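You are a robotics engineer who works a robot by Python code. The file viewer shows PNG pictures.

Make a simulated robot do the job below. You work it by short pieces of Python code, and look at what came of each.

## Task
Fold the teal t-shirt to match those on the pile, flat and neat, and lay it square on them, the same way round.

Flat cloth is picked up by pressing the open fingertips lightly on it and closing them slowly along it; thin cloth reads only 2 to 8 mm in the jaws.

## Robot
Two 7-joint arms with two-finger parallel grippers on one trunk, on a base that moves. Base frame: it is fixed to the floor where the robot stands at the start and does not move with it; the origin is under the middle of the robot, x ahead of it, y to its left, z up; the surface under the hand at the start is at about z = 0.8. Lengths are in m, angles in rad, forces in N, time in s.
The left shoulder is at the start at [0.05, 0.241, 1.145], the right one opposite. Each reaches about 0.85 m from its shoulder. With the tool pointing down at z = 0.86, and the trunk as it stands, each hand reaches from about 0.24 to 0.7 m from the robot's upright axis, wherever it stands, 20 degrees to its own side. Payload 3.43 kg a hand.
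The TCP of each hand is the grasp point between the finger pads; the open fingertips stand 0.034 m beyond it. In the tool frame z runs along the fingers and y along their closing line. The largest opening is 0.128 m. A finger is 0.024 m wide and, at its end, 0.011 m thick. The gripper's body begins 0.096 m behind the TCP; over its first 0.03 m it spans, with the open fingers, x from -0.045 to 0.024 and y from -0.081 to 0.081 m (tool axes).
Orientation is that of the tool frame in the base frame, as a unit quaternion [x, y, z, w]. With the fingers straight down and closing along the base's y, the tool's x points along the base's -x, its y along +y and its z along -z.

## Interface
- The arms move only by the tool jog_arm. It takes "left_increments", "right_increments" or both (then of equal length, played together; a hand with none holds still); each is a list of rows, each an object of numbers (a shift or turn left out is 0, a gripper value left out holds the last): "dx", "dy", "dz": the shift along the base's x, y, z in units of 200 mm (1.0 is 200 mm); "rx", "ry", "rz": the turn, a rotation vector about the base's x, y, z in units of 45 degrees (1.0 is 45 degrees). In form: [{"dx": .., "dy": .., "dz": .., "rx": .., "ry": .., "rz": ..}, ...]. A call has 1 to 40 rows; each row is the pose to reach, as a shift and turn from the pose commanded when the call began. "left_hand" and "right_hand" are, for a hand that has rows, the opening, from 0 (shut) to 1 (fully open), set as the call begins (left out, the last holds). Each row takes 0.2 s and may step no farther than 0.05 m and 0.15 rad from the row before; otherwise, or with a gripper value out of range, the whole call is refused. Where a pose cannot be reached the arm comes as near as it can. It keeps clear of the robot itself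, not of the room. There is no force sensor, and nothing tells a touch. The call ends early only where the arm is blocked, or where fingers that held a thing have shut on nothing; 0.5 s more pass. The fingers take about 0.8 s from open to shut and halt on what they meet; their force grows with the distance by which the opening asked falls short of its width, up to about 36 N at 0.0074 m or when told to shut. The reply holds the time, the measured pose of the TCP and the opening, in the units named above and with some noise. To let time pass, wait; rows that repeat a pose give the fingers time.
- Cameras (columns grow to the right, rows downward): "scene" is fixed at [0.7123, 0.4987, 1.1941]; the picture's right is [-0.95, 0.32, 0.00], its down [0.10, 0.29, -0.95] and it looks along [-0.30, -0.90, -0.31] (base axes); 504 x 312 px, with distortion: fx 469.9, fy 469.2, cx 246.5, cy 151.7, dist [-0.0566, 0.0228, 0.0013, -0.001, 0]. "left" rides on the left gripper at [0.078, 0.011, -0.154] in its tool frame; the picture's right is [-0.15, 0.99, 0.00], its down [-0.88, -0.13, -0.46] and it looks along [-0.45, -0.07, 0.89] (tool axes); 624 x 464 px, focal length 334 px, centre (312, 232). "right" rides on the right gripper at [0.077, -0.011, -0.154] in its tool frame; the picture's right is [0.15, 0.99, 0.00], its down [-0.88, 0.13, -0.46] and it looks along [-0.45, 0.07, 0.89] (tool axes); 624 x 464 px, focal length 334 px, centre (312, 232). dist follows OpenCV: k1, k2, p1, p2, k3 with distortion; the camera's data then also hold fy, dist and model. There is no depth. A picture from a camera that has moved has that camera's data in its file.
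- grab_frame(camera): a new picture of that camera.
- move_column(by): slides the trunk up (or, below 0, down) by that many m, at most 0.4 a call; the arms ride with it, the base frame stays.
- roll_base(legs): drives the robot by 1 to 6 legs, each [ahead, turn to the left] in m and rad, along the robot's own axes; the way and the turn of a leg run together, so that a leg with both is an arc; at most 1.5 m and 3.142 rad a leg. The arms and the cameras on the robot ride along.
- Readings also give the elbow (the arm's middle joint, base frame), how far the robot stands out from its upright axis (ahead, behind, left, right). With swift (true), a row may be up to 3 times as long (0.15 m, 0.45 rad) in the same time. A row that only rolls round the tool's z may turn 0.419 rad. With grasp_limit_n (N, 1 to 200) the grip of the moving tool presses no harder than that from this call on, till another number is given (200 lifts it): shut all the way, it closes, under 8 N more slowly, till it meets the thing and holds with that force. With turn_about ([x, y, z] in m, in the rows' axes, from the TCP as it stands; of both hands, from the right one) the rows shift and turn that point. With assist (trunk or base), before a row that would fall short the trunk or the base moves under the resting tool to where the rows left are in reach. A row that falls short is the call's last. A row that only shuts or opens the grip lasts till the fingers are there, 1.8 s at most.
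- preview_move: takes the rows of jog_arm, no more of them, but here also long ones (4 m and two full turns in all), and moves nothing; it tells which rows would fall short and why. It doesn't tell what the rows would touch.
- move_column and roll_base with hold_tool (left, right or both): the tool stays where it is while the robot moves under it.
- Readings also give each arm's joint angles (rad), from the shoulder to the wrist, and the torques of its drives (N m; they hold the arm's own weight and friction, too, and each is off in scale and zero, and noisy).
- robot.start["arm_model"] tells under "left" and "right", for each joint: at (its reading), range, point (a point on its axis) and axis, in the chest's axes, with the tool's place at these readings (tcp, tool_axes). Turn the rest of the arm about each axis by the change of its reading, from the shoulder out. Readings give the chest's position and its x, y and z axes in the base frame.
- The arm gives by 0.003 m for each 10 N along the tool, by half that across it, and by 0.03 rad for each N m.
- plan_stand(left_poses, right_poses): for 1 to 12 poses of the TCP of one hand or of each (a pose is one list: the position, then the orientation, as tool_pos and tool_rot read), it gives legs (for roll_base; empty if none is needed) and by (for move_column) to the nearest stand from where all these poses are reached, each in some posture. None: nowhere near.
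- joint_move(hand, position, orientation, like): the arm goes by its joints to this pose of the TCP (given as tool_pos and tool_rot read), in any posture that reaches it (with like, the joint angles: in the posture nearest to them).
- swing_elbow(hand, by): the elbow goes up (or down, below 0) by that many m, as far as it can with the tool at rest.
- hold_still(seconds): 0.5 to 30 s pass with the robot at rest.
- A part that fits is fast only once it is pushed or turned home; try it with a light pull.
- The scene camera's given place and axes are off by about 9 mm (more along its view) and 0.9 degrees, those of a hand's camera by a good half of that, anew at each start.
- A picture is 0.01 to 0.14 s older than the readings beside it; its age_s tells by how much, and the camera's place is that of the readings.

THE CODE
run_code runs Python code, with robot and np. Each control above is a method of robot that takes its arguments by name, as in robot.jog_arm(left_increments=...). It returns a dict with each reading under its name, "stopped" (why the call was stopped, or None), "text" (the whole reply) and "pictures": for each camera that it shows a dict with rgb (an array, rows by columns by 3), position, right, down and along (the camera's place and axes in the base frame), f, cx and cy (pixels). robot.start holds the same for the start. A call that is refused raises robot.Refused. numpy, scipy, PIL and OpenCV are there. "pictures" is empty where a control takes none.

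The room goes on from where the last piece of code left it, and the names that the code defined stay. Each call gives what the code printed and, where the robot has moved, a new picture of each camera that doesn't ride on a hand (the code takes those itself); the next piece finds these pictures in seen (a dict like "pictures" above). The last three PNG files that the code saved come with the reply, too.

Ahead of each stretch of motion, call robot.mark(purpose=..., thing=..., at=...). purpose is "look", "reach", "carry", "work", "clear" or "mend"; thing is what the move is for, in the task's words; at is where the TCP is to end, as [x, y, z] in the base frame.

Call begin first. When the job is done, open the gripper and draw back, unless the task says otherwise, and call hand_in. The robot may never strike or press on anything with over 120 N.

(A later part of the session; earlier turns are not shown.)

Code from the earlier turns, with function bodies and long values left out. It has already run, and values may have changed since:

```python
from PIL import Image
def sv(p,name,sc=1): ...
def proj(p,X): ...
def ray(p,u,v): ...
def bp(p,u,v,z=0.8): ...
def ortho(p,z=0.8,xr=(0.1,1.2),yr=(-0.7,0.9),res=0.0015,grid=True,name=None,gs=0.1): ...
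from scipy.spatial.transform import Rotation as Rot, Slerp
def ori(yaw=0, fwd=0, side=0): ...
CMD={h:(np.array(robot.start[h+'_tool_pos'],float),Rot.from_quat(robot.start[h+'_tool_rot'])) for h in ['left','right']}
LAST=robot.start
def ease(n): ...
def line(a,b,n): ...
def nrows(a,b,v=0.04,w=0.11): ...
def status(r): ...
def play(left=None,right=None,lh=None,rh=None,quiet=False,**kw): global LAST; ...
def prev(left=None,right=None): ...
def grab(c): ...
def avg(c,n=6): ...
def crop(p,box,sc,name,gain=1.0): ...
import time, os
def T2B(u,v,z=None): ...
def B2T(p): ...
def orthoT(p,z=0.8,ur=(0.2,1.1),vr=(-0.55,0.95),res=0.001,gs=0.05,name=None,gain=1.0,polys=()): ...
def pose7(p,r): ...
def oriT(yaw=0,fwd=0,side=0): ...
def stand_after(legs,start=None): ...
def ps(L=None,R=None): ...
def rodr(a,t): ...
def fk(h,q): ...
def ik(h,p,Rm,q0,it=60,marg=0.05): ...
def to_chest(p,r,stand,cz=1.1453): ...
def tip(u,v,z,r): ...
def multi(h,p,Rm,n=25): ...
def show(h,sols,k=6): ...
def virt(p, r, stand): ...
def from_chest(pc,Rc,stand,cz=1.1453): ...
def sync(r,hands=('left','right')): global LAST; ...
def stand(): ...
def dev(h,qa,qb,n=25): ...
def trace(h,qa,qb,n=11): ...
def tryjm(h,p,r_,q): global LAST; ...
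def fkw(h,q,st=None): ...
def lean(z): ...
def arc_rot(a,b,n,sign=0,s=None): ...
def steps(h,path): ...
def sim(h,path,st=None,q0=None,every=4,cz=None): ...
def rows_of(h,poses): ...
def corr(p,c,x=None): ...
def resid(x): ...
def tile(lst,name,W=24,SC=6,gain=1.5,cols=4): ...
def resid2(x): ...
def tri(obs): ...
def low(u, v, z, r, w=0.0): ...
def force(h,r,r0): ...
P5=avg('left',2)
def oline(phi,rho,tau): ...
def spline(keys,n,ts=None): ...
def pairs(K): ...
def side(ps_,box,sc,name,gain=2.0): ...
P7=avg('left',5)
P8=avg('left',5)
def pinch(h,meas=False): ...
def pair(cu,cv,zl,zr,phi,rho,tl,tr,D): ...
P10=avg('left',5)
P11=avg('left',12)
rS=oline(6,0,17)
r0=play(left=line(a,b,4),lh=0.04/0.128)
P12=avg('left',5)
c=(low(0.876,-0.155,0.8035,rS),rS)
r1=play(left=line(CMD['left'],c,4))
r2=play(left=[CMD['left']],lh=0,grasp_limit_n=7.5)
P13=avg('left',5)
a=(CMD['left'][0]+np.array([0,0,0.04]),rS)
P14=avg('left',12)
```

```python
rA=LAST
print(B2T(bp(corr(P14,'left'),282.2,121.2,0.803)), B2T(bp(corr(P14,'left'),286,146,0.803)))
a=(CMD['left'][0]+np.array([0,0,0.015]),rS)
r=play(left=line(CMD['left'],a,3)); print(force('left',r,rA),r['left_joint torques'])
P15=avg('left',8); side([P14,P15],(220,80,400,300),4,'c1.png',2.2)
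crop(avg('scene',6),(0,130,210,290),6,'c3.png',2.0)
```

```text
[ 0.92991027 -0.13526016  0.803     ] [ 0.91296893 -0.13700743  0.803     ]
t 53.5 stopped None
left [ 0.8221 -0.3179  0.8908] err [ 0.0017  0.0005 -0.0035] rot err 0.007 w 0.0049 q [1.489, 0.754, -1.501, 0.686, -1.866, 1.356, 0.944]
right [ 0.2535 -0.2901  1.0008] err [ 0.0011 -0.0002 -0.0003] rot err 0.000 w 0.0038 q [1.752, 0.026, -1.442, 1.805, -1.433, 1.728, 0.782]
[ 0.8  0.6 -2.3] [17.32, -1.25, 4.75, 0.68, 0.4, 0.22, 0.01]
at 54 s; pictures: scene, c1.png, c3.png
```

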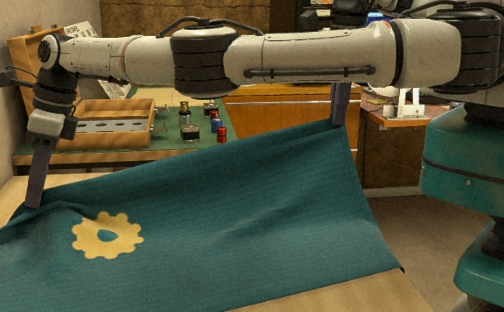

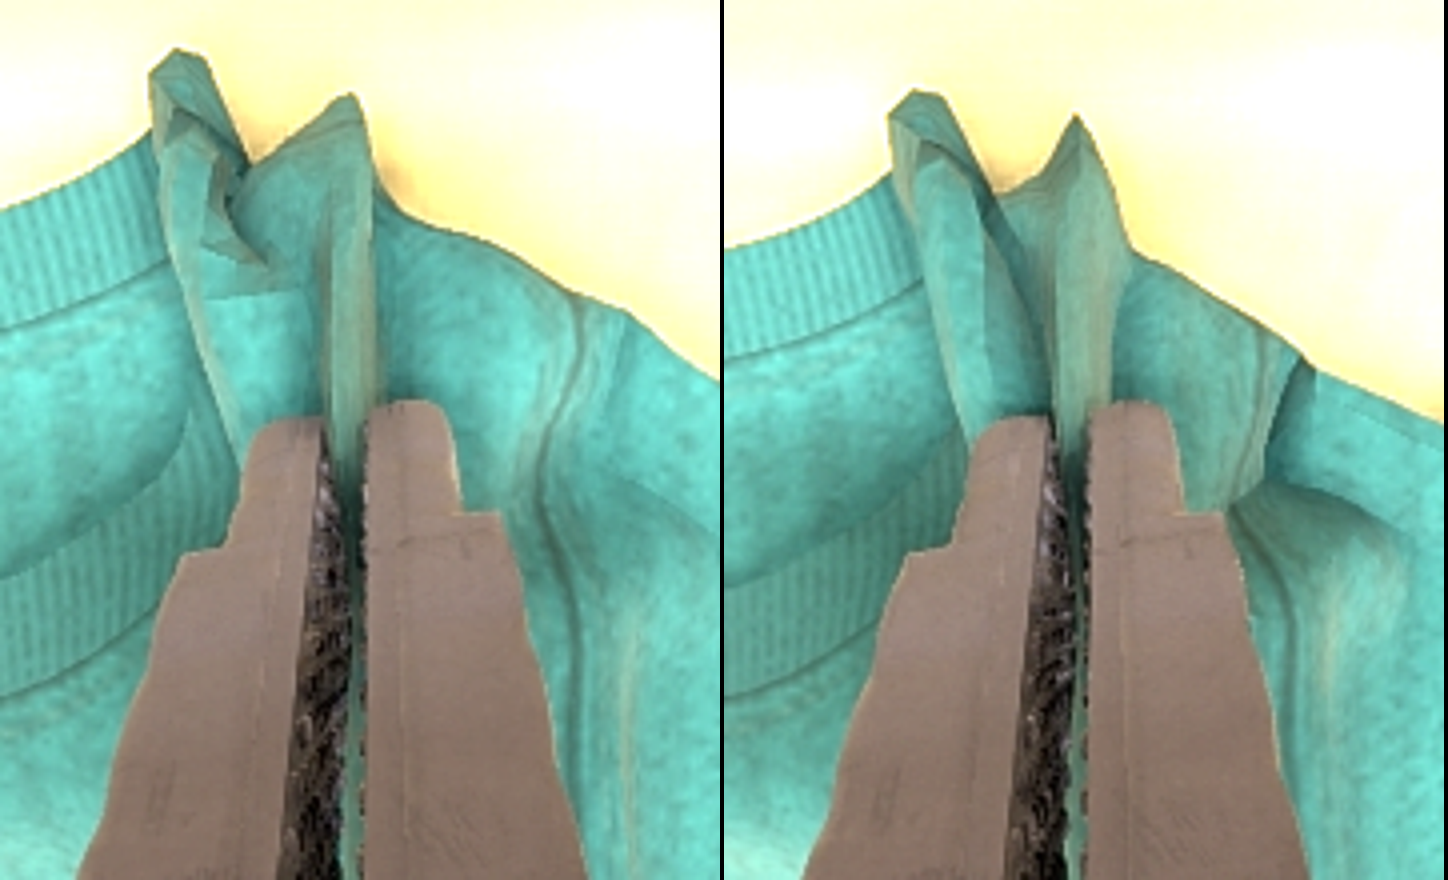

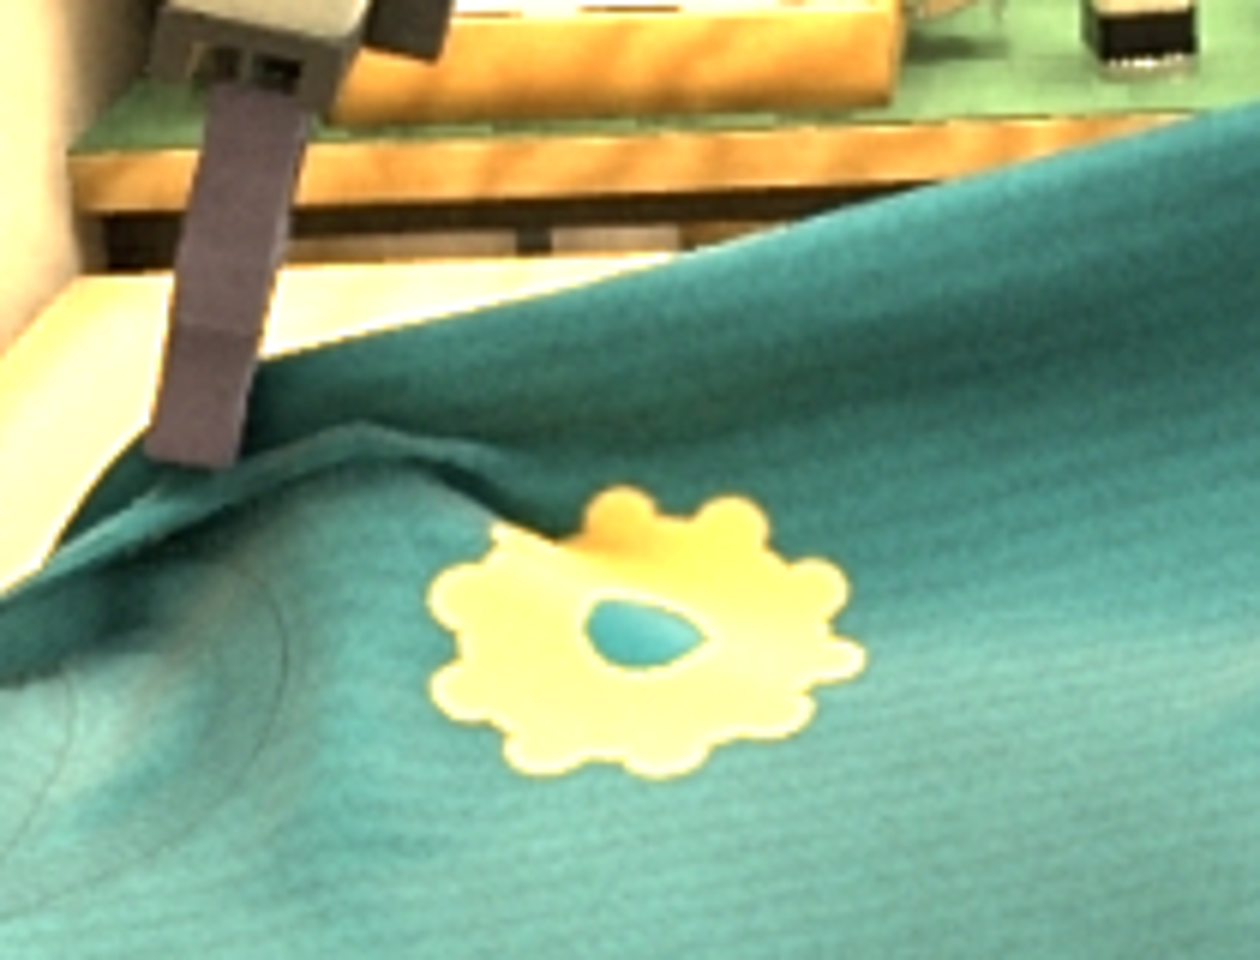

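```python
ims=[orthoT(corr(p,'left'),z=0.803,ur=(0.86,1.0),vr=(-0.23,-0.07),res=0.0004,gs=0.02,gain=1.9) for p in [P5,P7,P8,P10,P11,P12,P13,P14,P15]]
w,h=ims[0].size; M=Image.new('RGB',((w+4)*3,(h+4)*3))
for i,im in enumerate(ims): M.paste(im,((w+4)*(i%3),(h+4)*(i//3)))
M.save('a.png'); print(LAST['chest position'],LAST['chest axes'],rA['chest position'],r2['chest position'],r2['chest axes']); print(force('right',LAST,r2))
```

```text
[0.0502, -0.0293, 1.1474] [[0.4811, -0.8767, -0.001], [0.8767, 0.4811, -0.001], [0.0014, -0.0004, 1.0]] [0.05, -0.0292, 1.1474] [0.049, -0.0288, 1.1475] [[0.4811, -0.8767, 0.0002], [0.8767, 0.4811, 0.0], [0.0, 0.0002, 1.0]]
[0.5 0.1 0.4]
at 54 s; pictures: a.png
```

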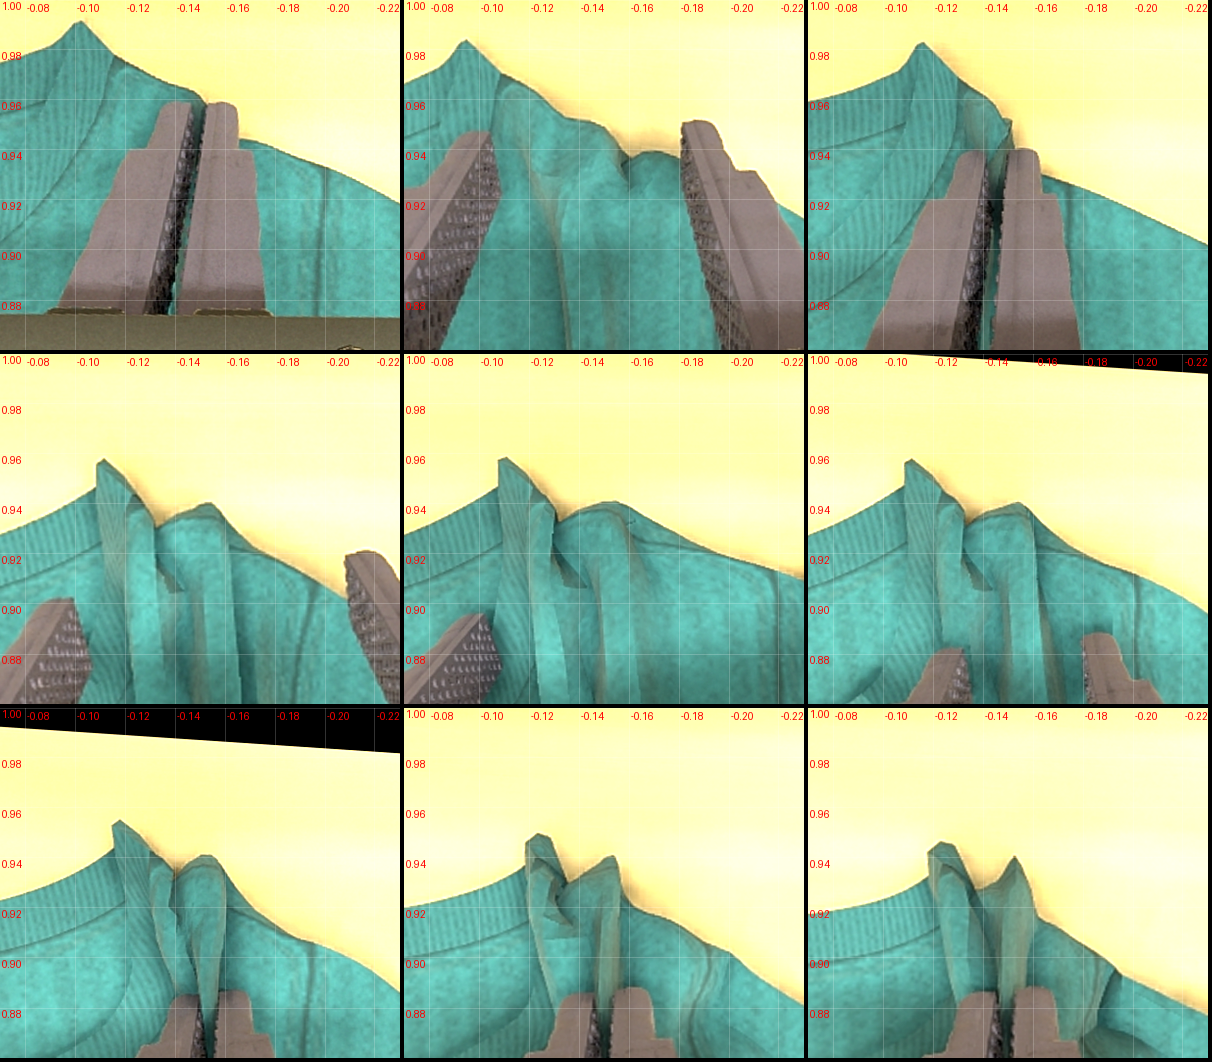

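```python
rB=LAST
robot.mark(purpose='mend',thing='the teal t-shirt: ease the snagged shoulder free with a light pull',at=[float(x) for x in CMD['left'][0]+np.array([0,0,0.02])])
r=play(left=[CMD['left']]*10,lh=0,grasp_limit_n=20); print(force('left',r,rB),r['left_joint torques'],r['chest axes'][2])
P16=avg('left',8); side([P15,P16],(220,80,400,300),4,'c1.png',2.2)
```

```text
t 56.4 stopped None
left [ 0.8223 -0.3176  0.8907] err [ 0.0019  0.0008 -0.0036] rot err 0.004 w 0.0041 q [1.489, 0.763, -1.497, 0.696, -1.862, 1.353, 0.949]
right [ 0.2536 -0.2901  1.0006] err [ 0.0012 -0.0002 -0.0005] rot err 0.000 w 0.0038 q [1.752, 0.026, -1.442, 1.805, -1.433, 1.728, 0.782]
[-0.5 -0.3  0.9] [16.77, -0.9, 4.59, 0.51, 0.42, 0.2, 0.02] [0.0015, -0.0004, 1.0]
at 56 s; pictures: scene, c1.png
```

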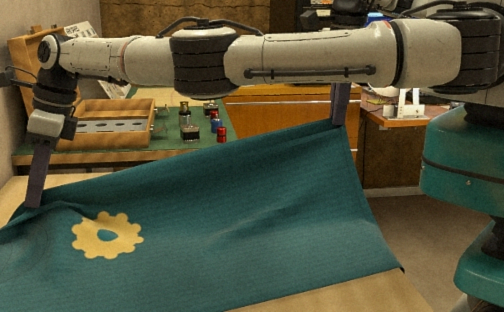

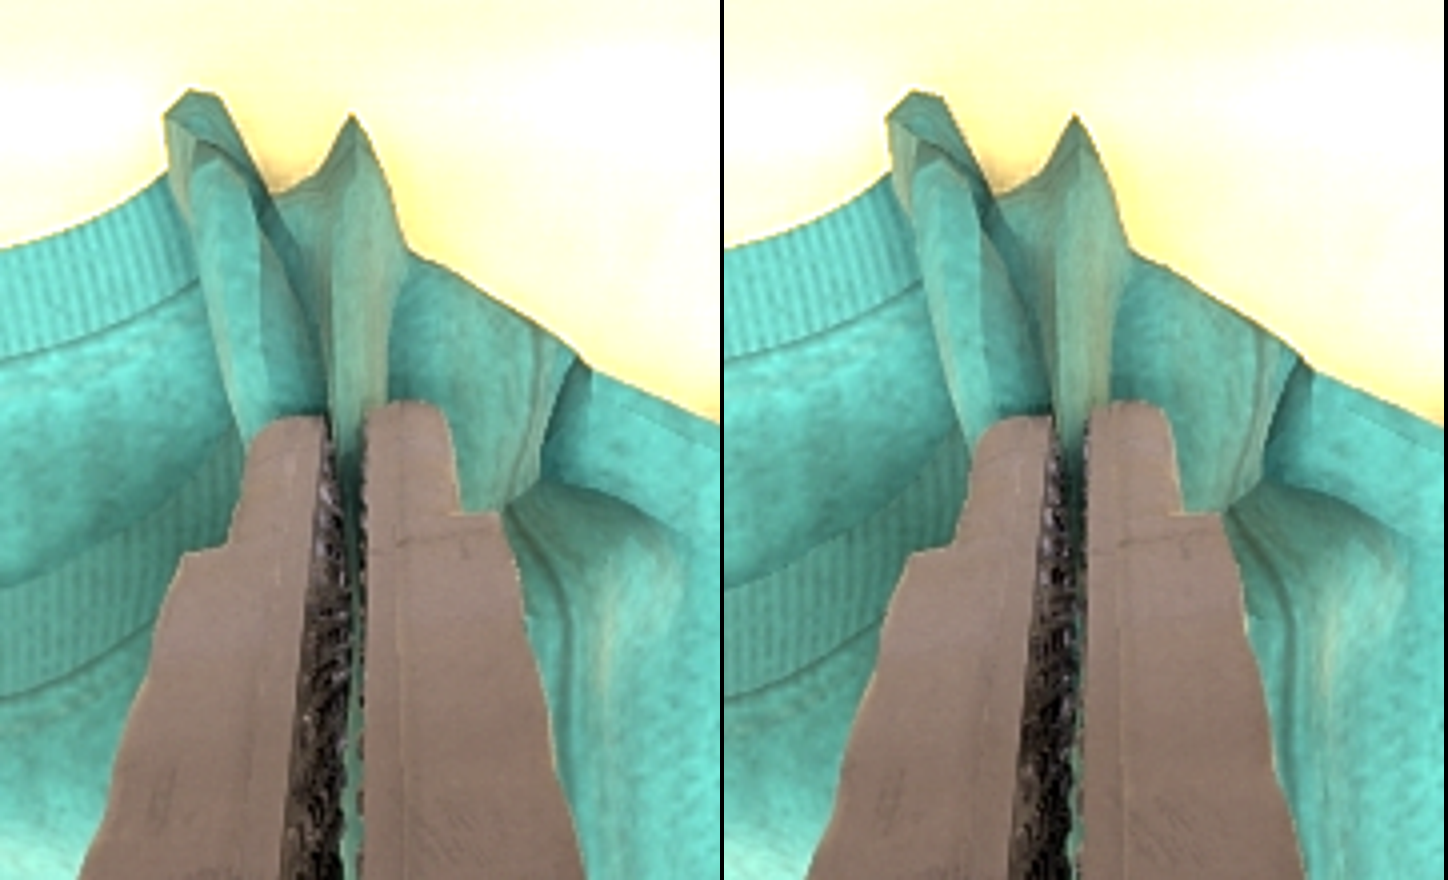

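```python
hist=[]
for i in range(3):
    a=(CMD['left'][0]+np.array([0,0,0.011])+T2B(0.004,0.0,0),rS)
    r=play(left=line(CMD['left'],a,3),quiet=True,**(dict(lh=0,grasp_limit_n=200) if i==0 else {}))
    ez=r['left_tool_pos'][2]-CMD['left'][0][2]
    print(i,'z',r['left_tool_pos'][2],'ez %.4f'%ez,'w',r['left_width'],force('left',r,r0),r['left_joint torques'])
    hist.append(avg('left',3))
    if r['stopped'] or ez>-0.002 or ez<-0.008: break
side(hist,(220,80,400,300),2 if len(hist)>2 else 3,'c1.png',2.2)
crop(avg('scene',6),(0,130,210,290),6,'c3.png',2.0)
```

```text
0 z 0.8988 ez -0.0065 w 0.0038 [  6.4   1.6 -10.6] [19.37, -1.88, 5.36, 1.15, 0.32, 0.29, 0.06]
1 z 0.906 ez -0.0103 w 0.0038 [  8.3   0.4 -16.5] [22.34, -1.39, 5.62, 1.55, 0.27, 0.45, 0.04]
at 59 s; pictures: scene, c1.png, c3.png
```

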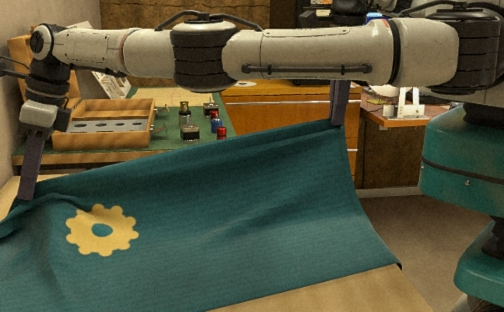

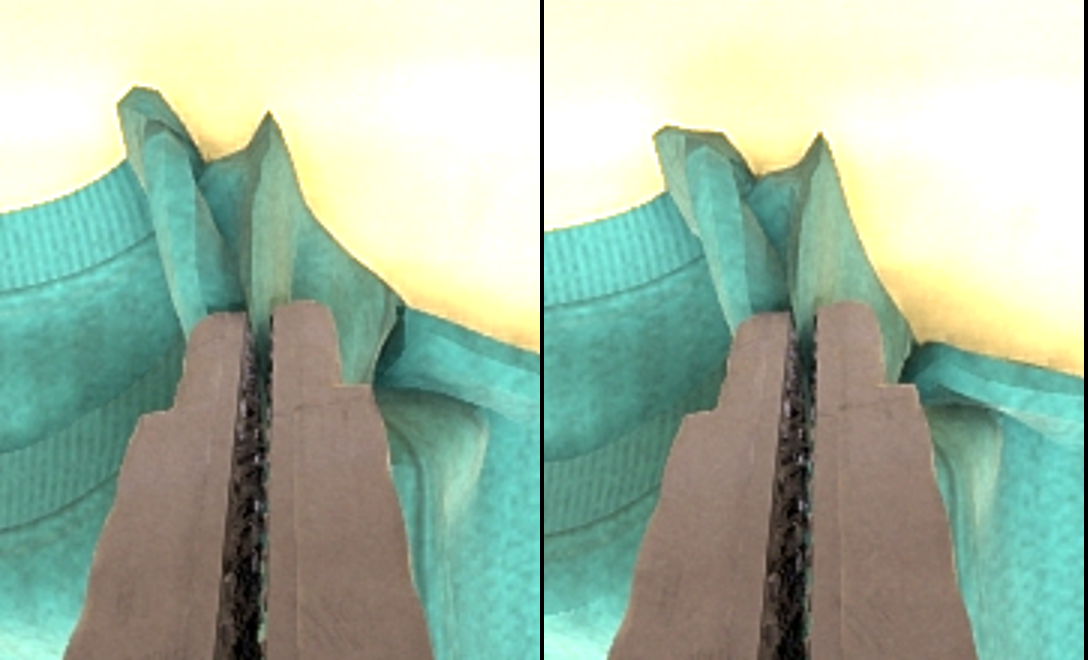

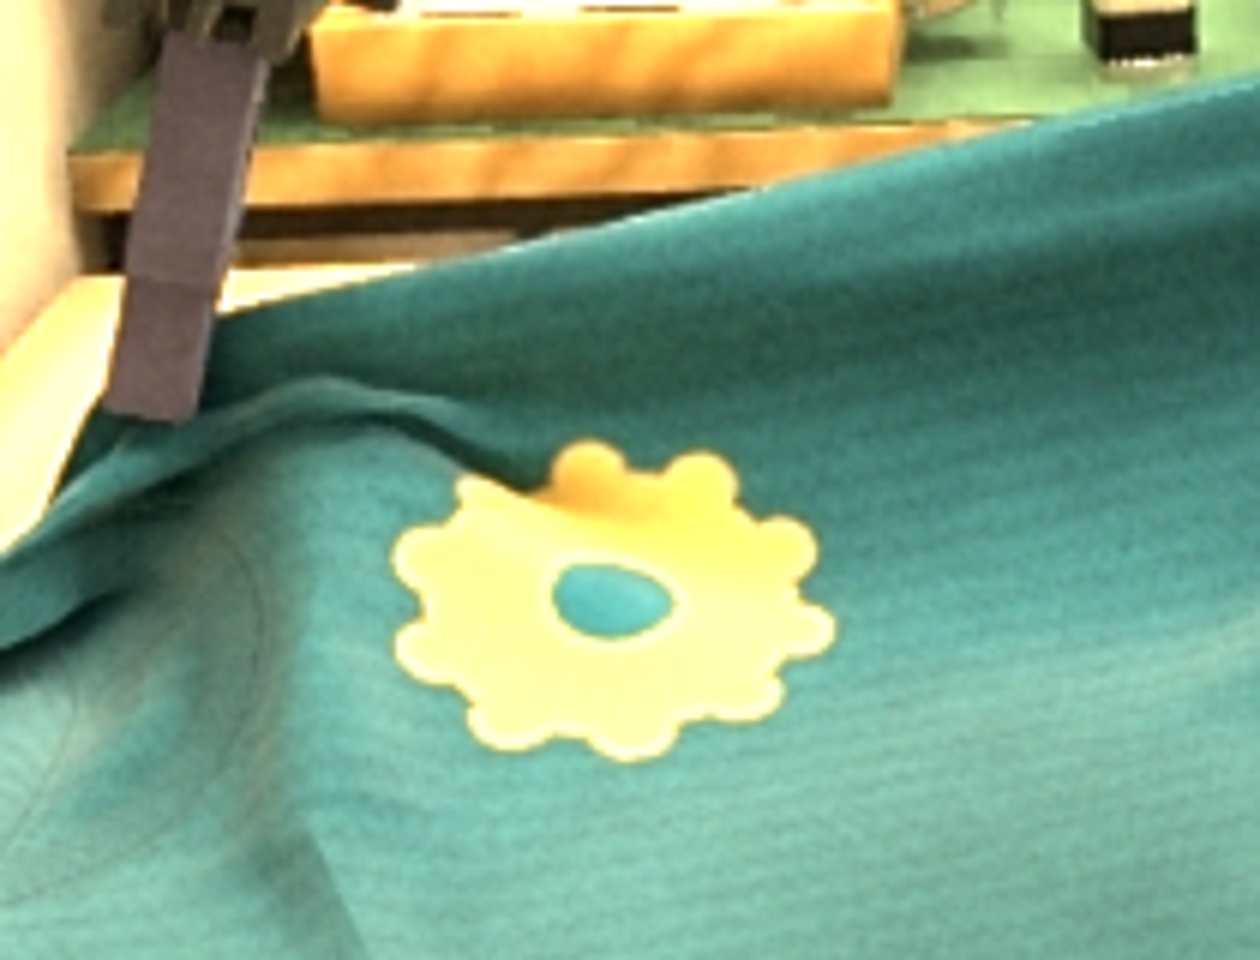

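```python
PIN=np.array([0.938,-0.152,0.80])
def tipT(h,meas=True):
    p,r_=(np.array(LAST[h+'_tool_pos']),Rot.from_quat(LAST[h+'_tool_rot'])) if meas else CMD[h]
    return B2T(p+r_.apply([0,0,0.034]))
print(tipT('left'),np.linalg.norm(tipT('left')-PIN),tipT('left',0))
def tp(u,v,z,r_): return (tip(u,v,z,r_),r_)
pa=[tp(0.882,-0.155,0.866,rS),tp(0.876,-0.155,0.85,rS),tp(0.868,-0.156,0.836,rS),tp(0.861,-0.157,0.824,rS),tp(0.856,-0.157,0.818,rS)]
t0=time.time(); r=play(left=pa); print('wall',time.time()-t0, force('left',r,r0),r['left_joint torques'])
P17=avg('left',5); sv(P17,'l.png',1.5)
orthoT(corr(P17,'left'),z=0.803,ur=(0.80,1.0),vr=(-0.28,-0.02),res=0.0003,gs=0.02,gain=1.9,name='a.png')
```

```text
[ 0.88689486 -0.15253637  0.87351117] 0.08953163712858275 [ 0.884      -0.155       0.88383304]
t 60.2 stopped None
left [ 0.8033 -0.3164  0.8513] err [0.0029 0.0002 0.0008] rot err 0.015 w 0.0038 q [1.41, 0.808, -1.508, 0.838, -1.89, 1.295, 1.068]
right [ 0.2529 -0.2898  1.0006] err [ 0.0005  0.0001 -0.0005] rot err 0.002 w 0.0038 q [1.752, 0.026, -1.443, 1.803, -1.433, 1.728, 0.782]
wall 8.88167953491211 [7.3 0.7 1.3] [11.51, -1.57, 3.96, 1.21, 1.69, 0.88, -0.03]
at 60 s; pictures: scene, l.png, a.png
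```

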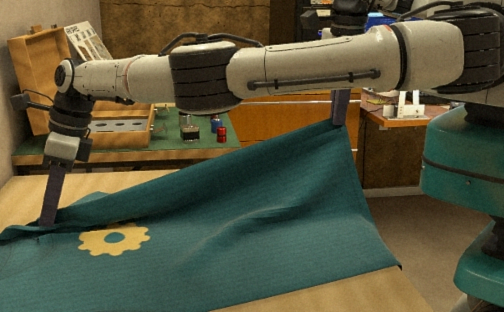

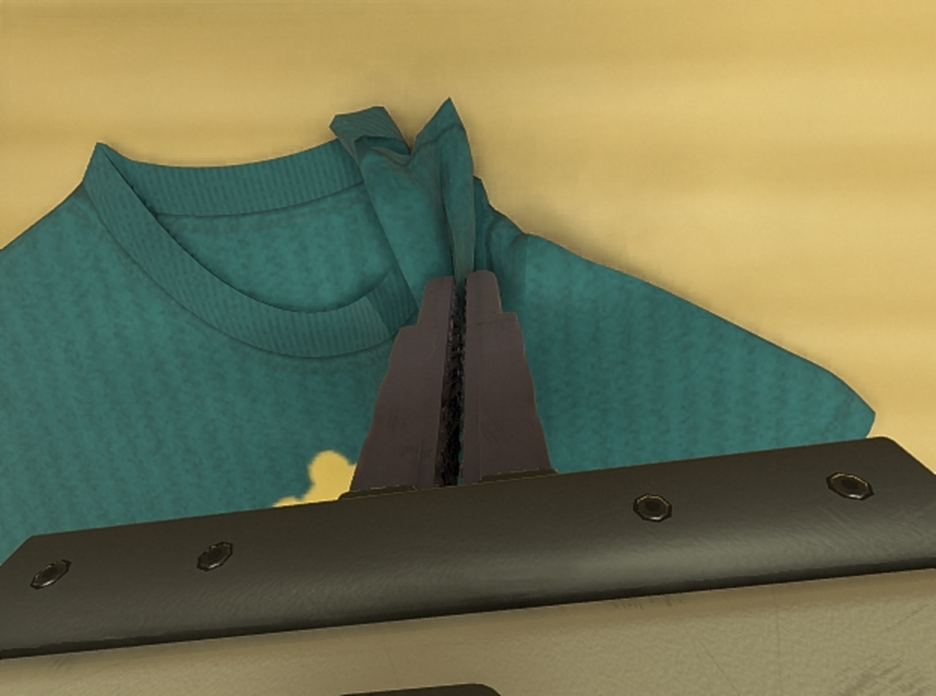

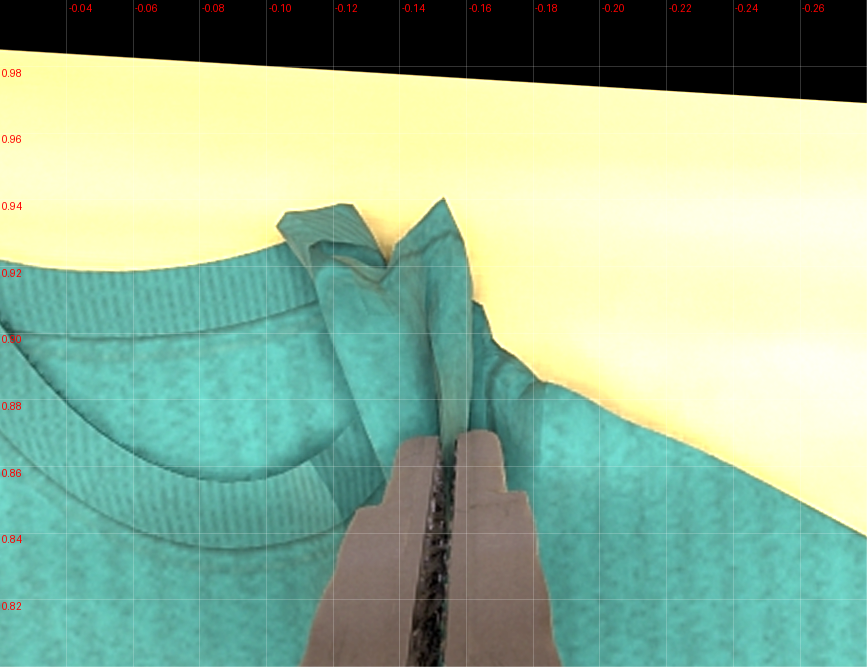

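```python
def polar(R,az,z,r_):  # az from -u toward +v
    return tp(PIN[0]-R*np.cos(np.radians(az)),PIN[1]+R*np.sin(np.radians(az)),z,r_)
pa=[polar(0.078,az,0.826,rS) for az in np.linspace(8,80,8)]
b=(CMD['right'][0]+T2B(0.055,0.04,-0.06),CMD['right'][1])
pr_=line(CMD['right'],b,8); t=prev(left=pa,right=pr_); print(t)
print(np.linalg.norm(pa[-1][0]-b[0]))
r=play(left=pa,right=pr_); print(force('left',r,r0),r['left_joint torques'])
def look_pin(n='a.png'):
    p=avg('left',4); orthoT(corr(p,'left'),z=0.803,ur=(0.82,1.0),vr=(-0.26,0.0),res=0.0003,gs=0.02,gain=1.9,name=n); return p
P18=look_pin(); sv(P18,'l.png',1.5)
```

```text
every row is in reach
0.5752809405546294
t 62.9 stopped None
left [ 0.8797 -0.2566  0.8582] err [-0.0035 -0.0073 -0.0003] rot err 0.022 w 0.0041 q [1.419, 0.757, -1.445, 0.394, -1.792, 1.234, 0.641]
right [ 0.3145 -0.2611  0.9411] err [0.0005 0.     0.    ] rot err 0.000 w 0.0038 q [1.669, -0.187, -1.562, 1.578, -1.546, 1.632, 0.756]
[-2.3 -7.8 -1.2] [13.4, 6.87, 0.14, -3.12, -1.89, 0.16, 0.2]
at 63 s; pictures: scene, a.png, l.png
```

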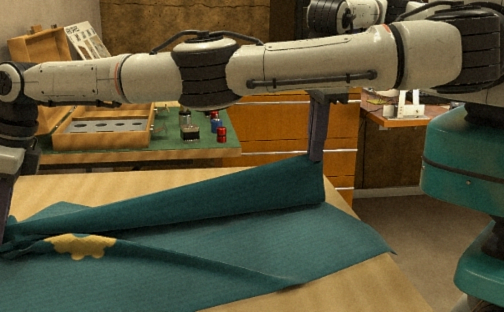

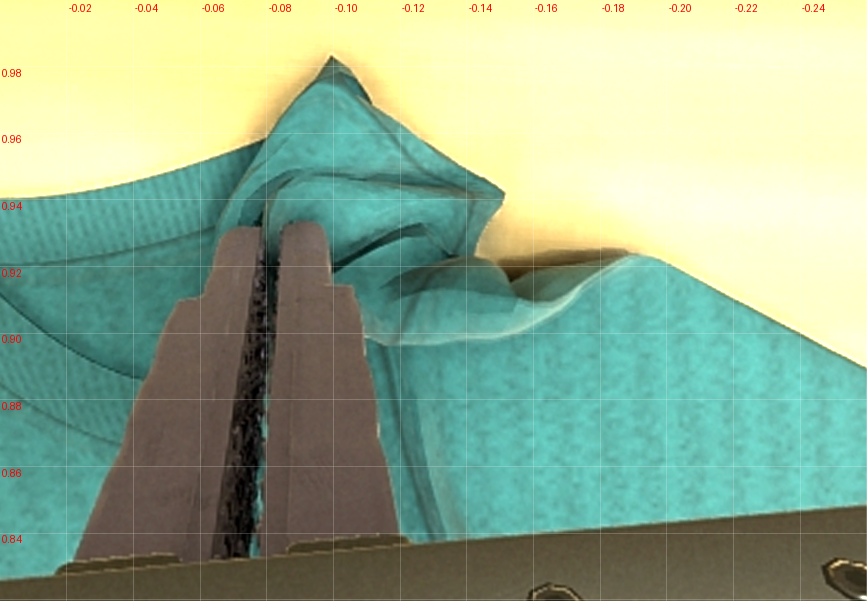

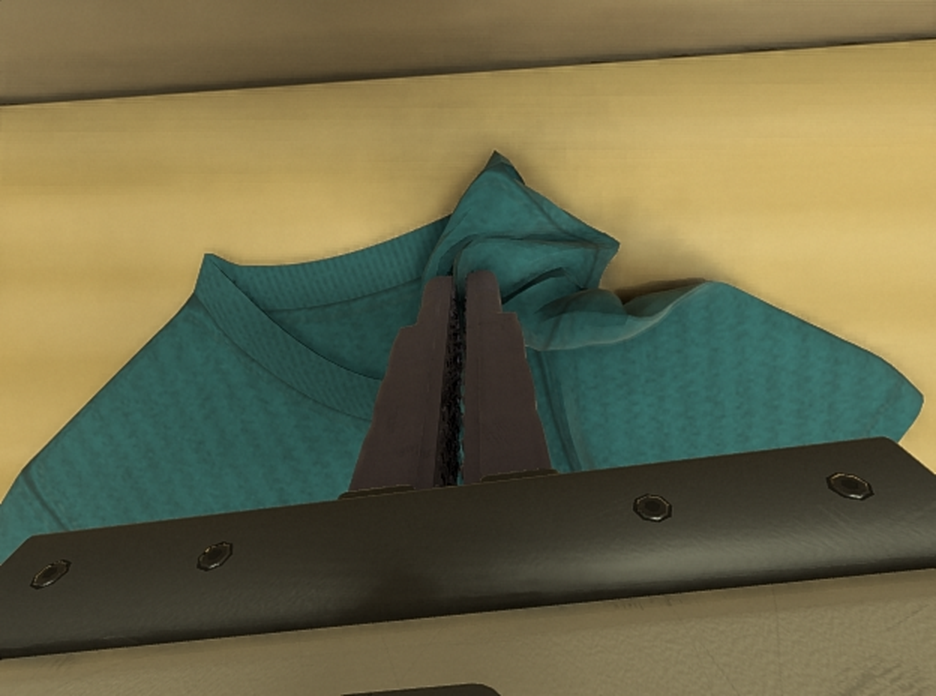

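```python
for i in range(3):
    a=(CMD['left'][0]+T2B(-0.002,0.012,0.0),rS)
    r=play(left=line(CMD['left'],a,3),quiet=True)
    e=B2T(np.array(r['left_tool_pos'])-CMD['left'][0]); F=force('left',r,r0)
    print(i,np.round(e,4),'w',r['left_width'],F,np.round(tipT('left'),3))
    if r['stopped'] or F[1]>-4 or F[1]<-20: break
P19=look_pin(); sv(P19,'l.png',1.5)
```

```text
0 [-0.0022 -0.0134 -0.0005] w 0.0046 [ -1.7 -14.1  -0.8] [ 0.92  -0.078  0.825]
1 [-0.0022 -0.0191 -0.0001] w 0.0054 [ -0.3 -21.   -2.2] [ 0.918 -0.072  0.826]
at 65 s; pictures: scene, a.png, l.png
```

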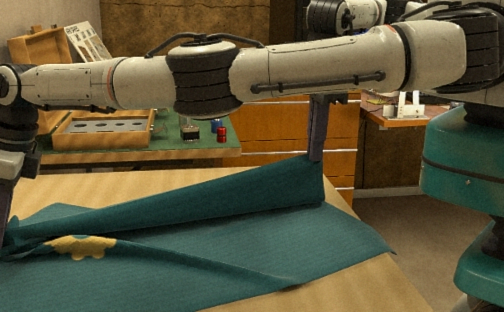

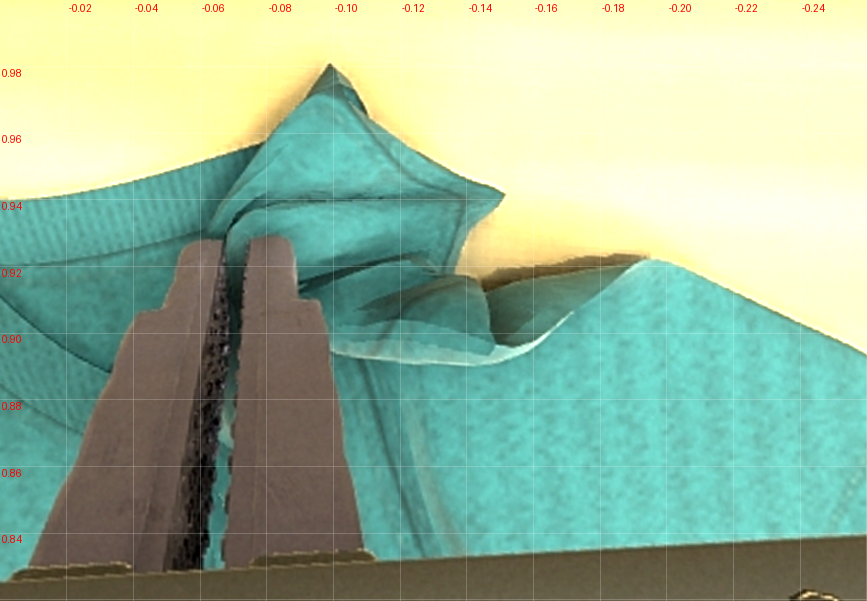

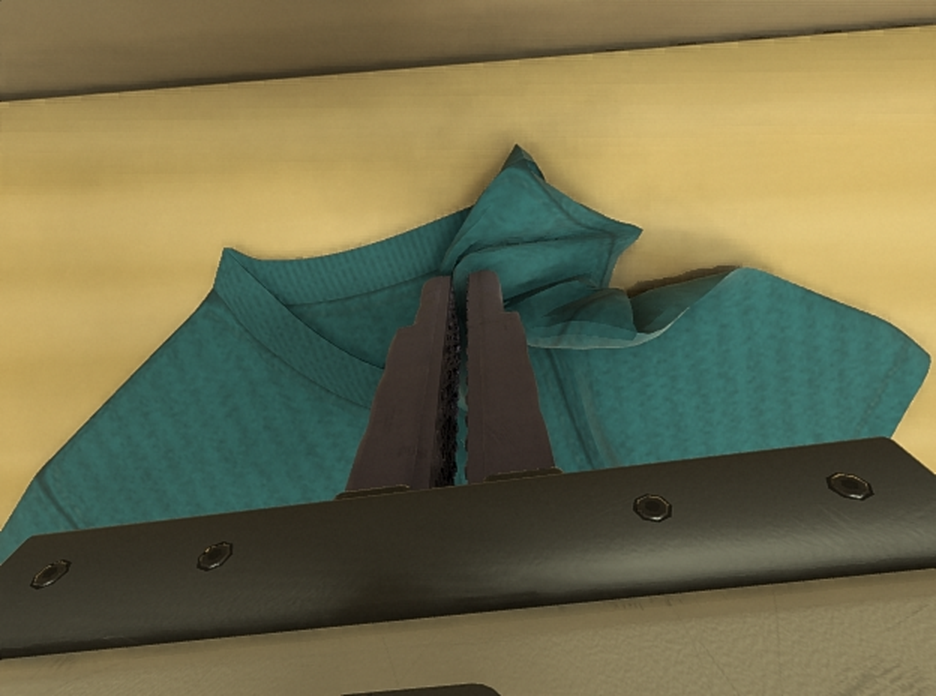

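```python
Rs=[0.084,0.076,0.074,0.074,0.076,0.08,0.085,0.09]
pa=[polar(R_,az,0.826,rS) for R_,az in zip(Rs,np.linspace(76,5,8))]
b=(CMD['right'][0]+T2B(-0.07,-0.04,0.03),CMD['right'][1])
pr_=line(CMD['right'],b,8); print(steps('left',pa),prev(left=pa,right=pr_))
r=play(left=pa,right=pr_); print(force('left',r,r0))
for i in range(3):
    F=force('left',r,r0)
    if r['stopped'] or F[0]<4 or F[0]>20: break
    a=(CMD['left'][0]+T2B(-0.009,0.0,0.002),rS)
    r=play(left=line(CMD['left'],a,3),quiet=True)
    e=B2T(np.array(r['left_tool_pos'])-CMD['left'][0]); F=force('left',r,r0)
    print(i,np.round(e,4),'w',r['left_width'],F,np.round(tipT('left'),3))
P20=look_pin(); sv(P20,'l.png',1.5)
```

```text
(np.float64(0.02), 0.0) every row is in reach
t 67.2 stopped None
left [ 0.802  -0.3027  0.8572] err [ 0.0067 -0.0002 -0.0013] rot err 0.022 w 0.0038 q [1.405, 0.88, -1.491, 0.951, -1.913, 1.312, 1.107]
right [ 0.2387 -0.2872  0.9707] err [ 0.001  -0.0002 -0.0004] rot err 0.002 w 0.0038 q [1.712, 0.063, -1.496, 1.892, -1.478, 1.679, 0.827]
[15.5 -2.2 -4. ]
0 [ 0.0104  0.0008 -0.0022] w 0.0038 [23.8 -2.1 -5.2] [ 0.851 -0.144  0.826]
at 68 s; pictures: scene, a.png, l.png
```

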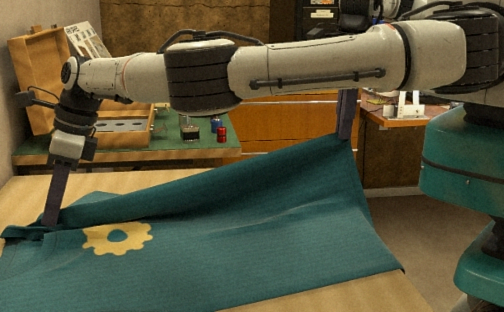

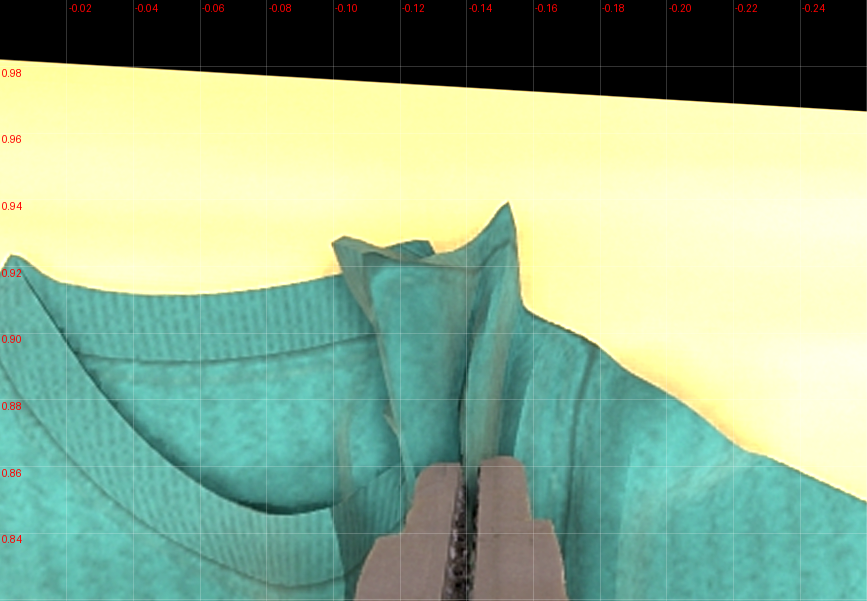

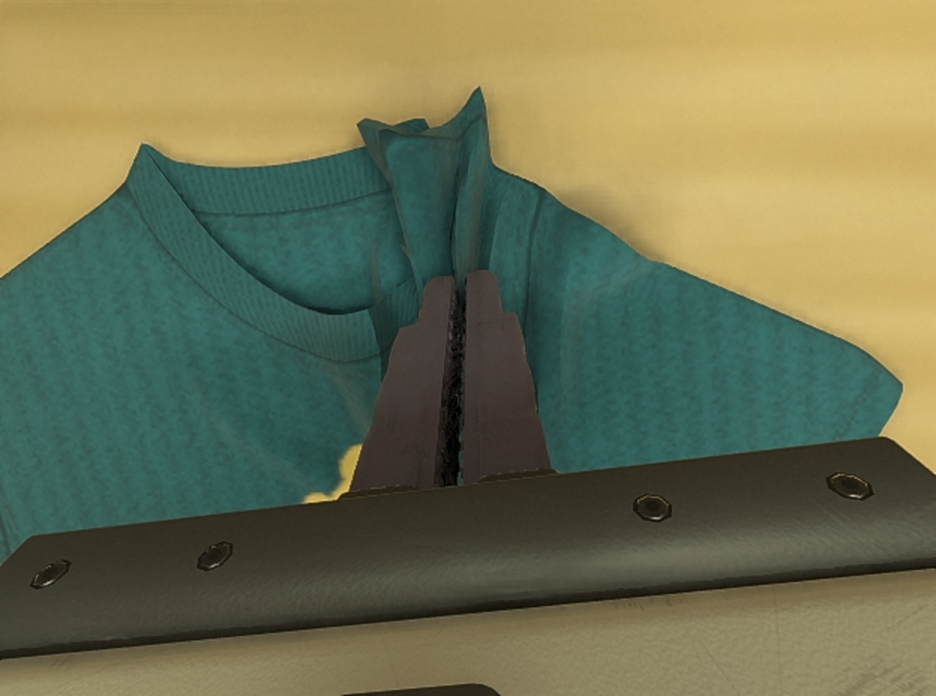

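```python
P20=avg('left',10)
r=robot.hold_still(seconds=8); LAST=r; status(r); print(force('left',r,r0))
P21=avg('left',10)
side([P20,P21],(290,45,345,110),12,'c1.png',1.6)
for p in (P20,P21): print(np.round(p['position'],4),np.round(p['along'],4))
```

```text
t 76.4 stopped None
left [ 0.7968 -0.3019  0.8583] err [ 0.0103 -0.0011 -0.0022] rot err 0.035 w 0.0038 q [1.426, 0.906, -1.534, 1.016, -1.908, 1.304, 1.154]
right [ 0.2392 -0.2876  0.9704] err [ 0.0015 -0.0006 -0.0007] rot err 0.004 w 0.0038 q [1.712, 0.061, -1.497, 1.892, -1.478, 1.679, 0.827]
[23.6 -2.1 -5.2]
[ 0.819  -0.3143  1.0293] [-0.1303  0.0699 -0.989 ]
[ 0.8189 -0.3144  1.0292] [-0.1304  0.0699 -0.989 ]
at 76 s; pictures: scene, c1.png
```

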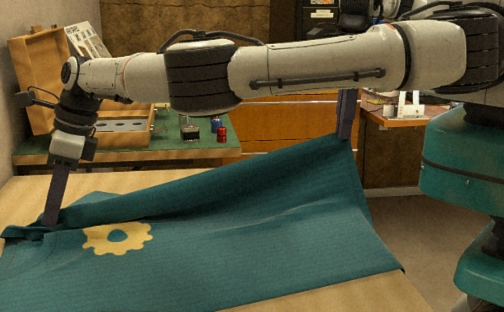

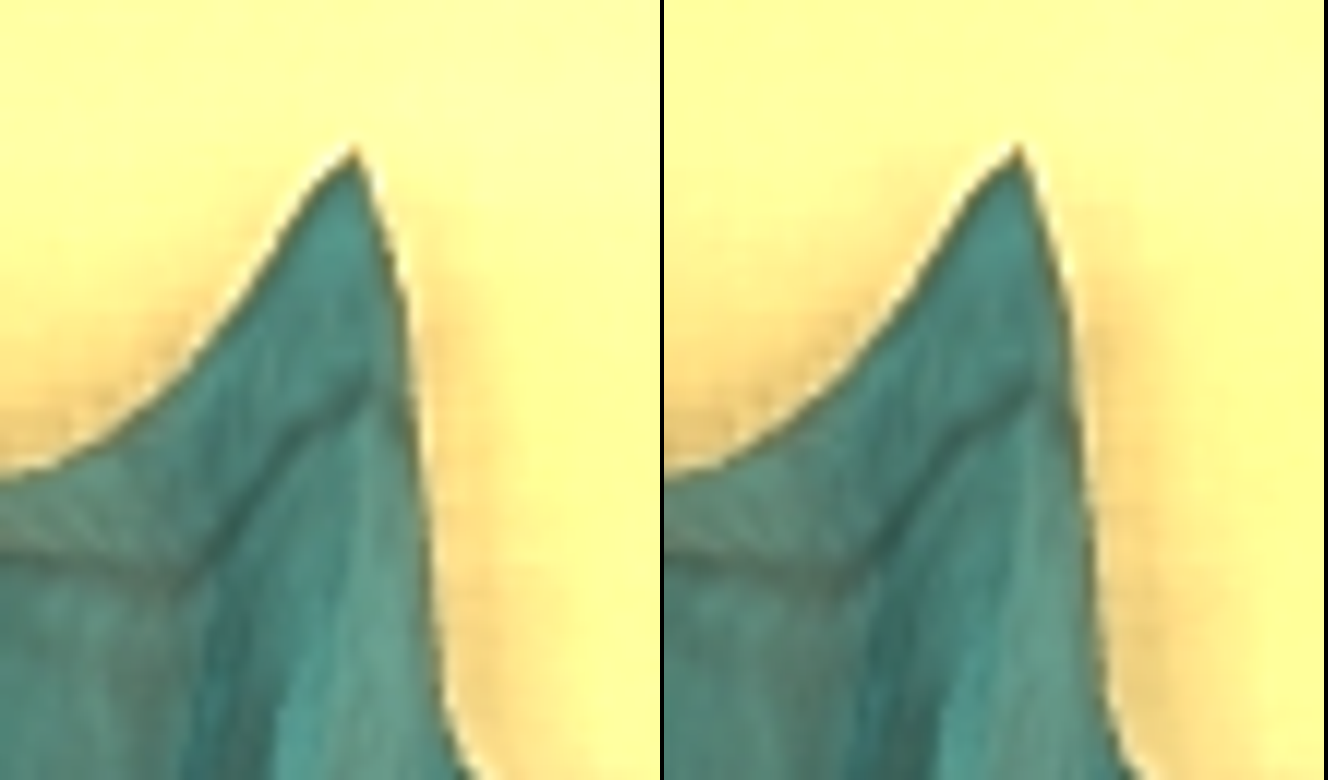

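```python
n=10
azs=np.linspace(-2,-88,n); Rs=np.interp(np.arange(n),[0,2,6,9],[0.086,0.074,0.076,0.088])
pa=[polar(R_,az,0.828,oline(6-36*t,0,17+24*t)) for R_,az,t in zip(Rs,azs,np.linspace(0.05,1,n))]
b=(CMD['right'][0]+T2B(0.085,-0.03,-0.03),CMD['right'][1])
pr_=line(CMD['right'],b,n); t=prev(left=pa,right=pr_); print(steps('left',pa),t)
if t.startswith('every'):
    r=play(left=pa,right=pr_); print(force('left',r,r0))
    P22=look_pin(); sv(P22,'l.png',1.5)
```

```text
(np.float64(0.016), 0.08) every row is in reach
t 79.4 stopped None
left [ 0.8584 -0.3883  0.8503] err [ 0.0033  0.011  -0.0034] rot err 0.040 w 0.0046 q [1.328, 0.803, -1.518, 0.782, -1.963, 0.742, 0.538]
right [ 0.315  -0.3322  0.9413] err [-0.0004  0.0005  0.0002] rot err 0.002 w 0.0038 q [1.658, -0.066, -1.571, 1.511, -1.567, 1.625, 0.569]
[-2.4 13.3 -2.8]
at 79 s; pictures: scene, a.png, l.png
```

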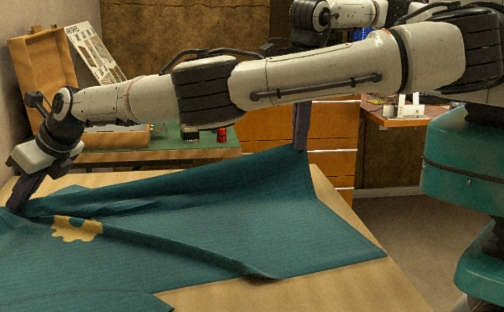

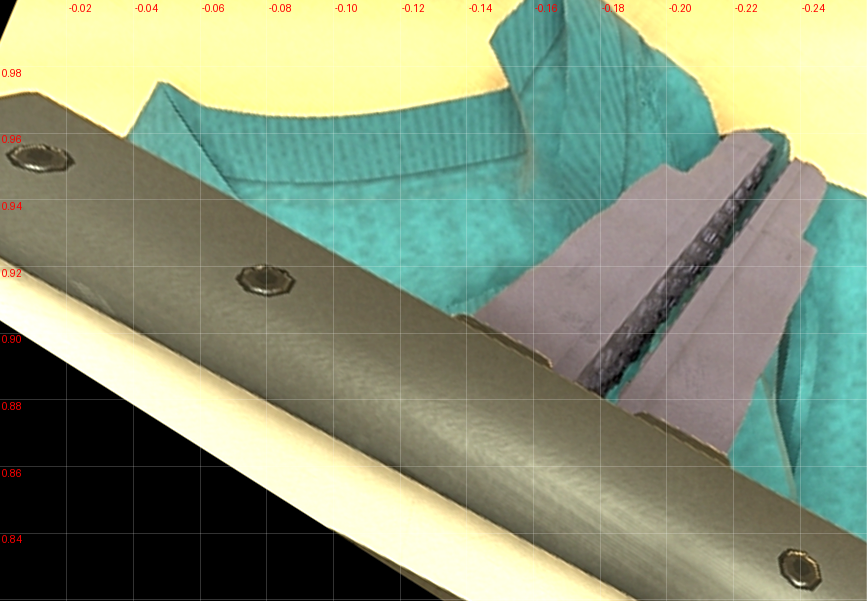

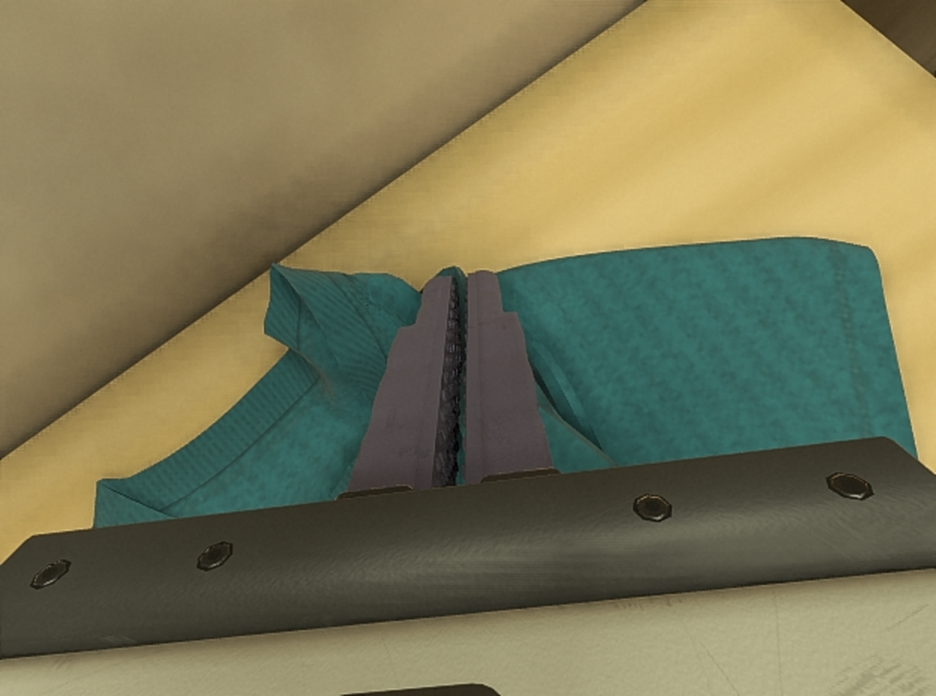

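```python
rc=CMD['left'][1]
pa=[polar(0.092,-95,0.826,rc),polar(0.096,-102,0.824,rc),polar(0.099,-108,0.822,rc),polar(0.101,-112,0.822,rc)]
b=(CMD['right'][0]+T2B(0.035,0,0),CMD['right'][1]); pr_=line(CMD['right'],b,4)
t=prev(left=pa,right=pr_); print(steps('left',pa),t)
if t.startswith('every'):
    r=play(left=pa,right=pr_); print(force('left',r,r0))
    P23=avg('left',3); sv(P23,'l.png',1.5)
```

```text
(np.float64(0.012), 0.0) left hand would fall short: row 4 (row 4: the arm is stretched; short by 0.009 m and 0.0 rad; the last pose is in reach with the trunk moved by -0.05 m; with assist the robot looks for a place from which the rows are in reach)
at 79 s; pictures: scene
```

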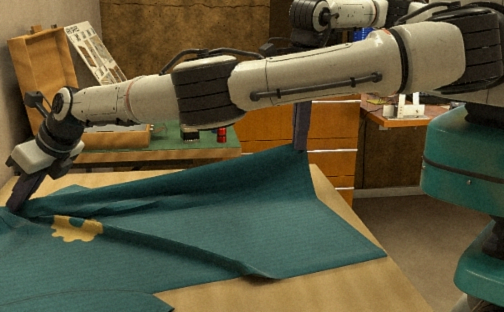

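```python
pa=[polar(0.092,-95,0.826,oline(-30,0,42.5)),polar(0.097,-102,0.825,oline(-30,0,44)),polar(0.102,-108,0.824,oline(-30,0,45))]
pr_=line(CMD['right'],b,3)
t=prev(left=pa,right=pr_); print(steps('left',pa),t)
if t.startswith('every'):
    r=play(left=pa,right=pr_); print(force('left',r,r0),tipT('left'))
    P23=avg('left',3); sv(P23,'l.png',1.5)
```

```text
(np.float64(0.012), 0.026) every row is in reach
t 81.2 stopped None
left [ 0.8886 -0.3992  0.8455] err [ 0.0026  0.0145 -0.0025] rot err 0.050 w 0.0038 q [1.302, 0.654, -1.456, 0.454, -1.847, 0.632, 0.297]
right [ 0.3499 -0.3394  0.9409] err [ 0.0002 -0.     -0.0002] rot err 0.002 w 0.0038 q [1.655, -0.168, -1.578, 1.311, -1.574, 1.62, 0.469]
[-12.3  19.1  -0.8] [ 0.96907458 -0.23288387  0.82062701]
at 81 s; pictures: scene, l.png
```

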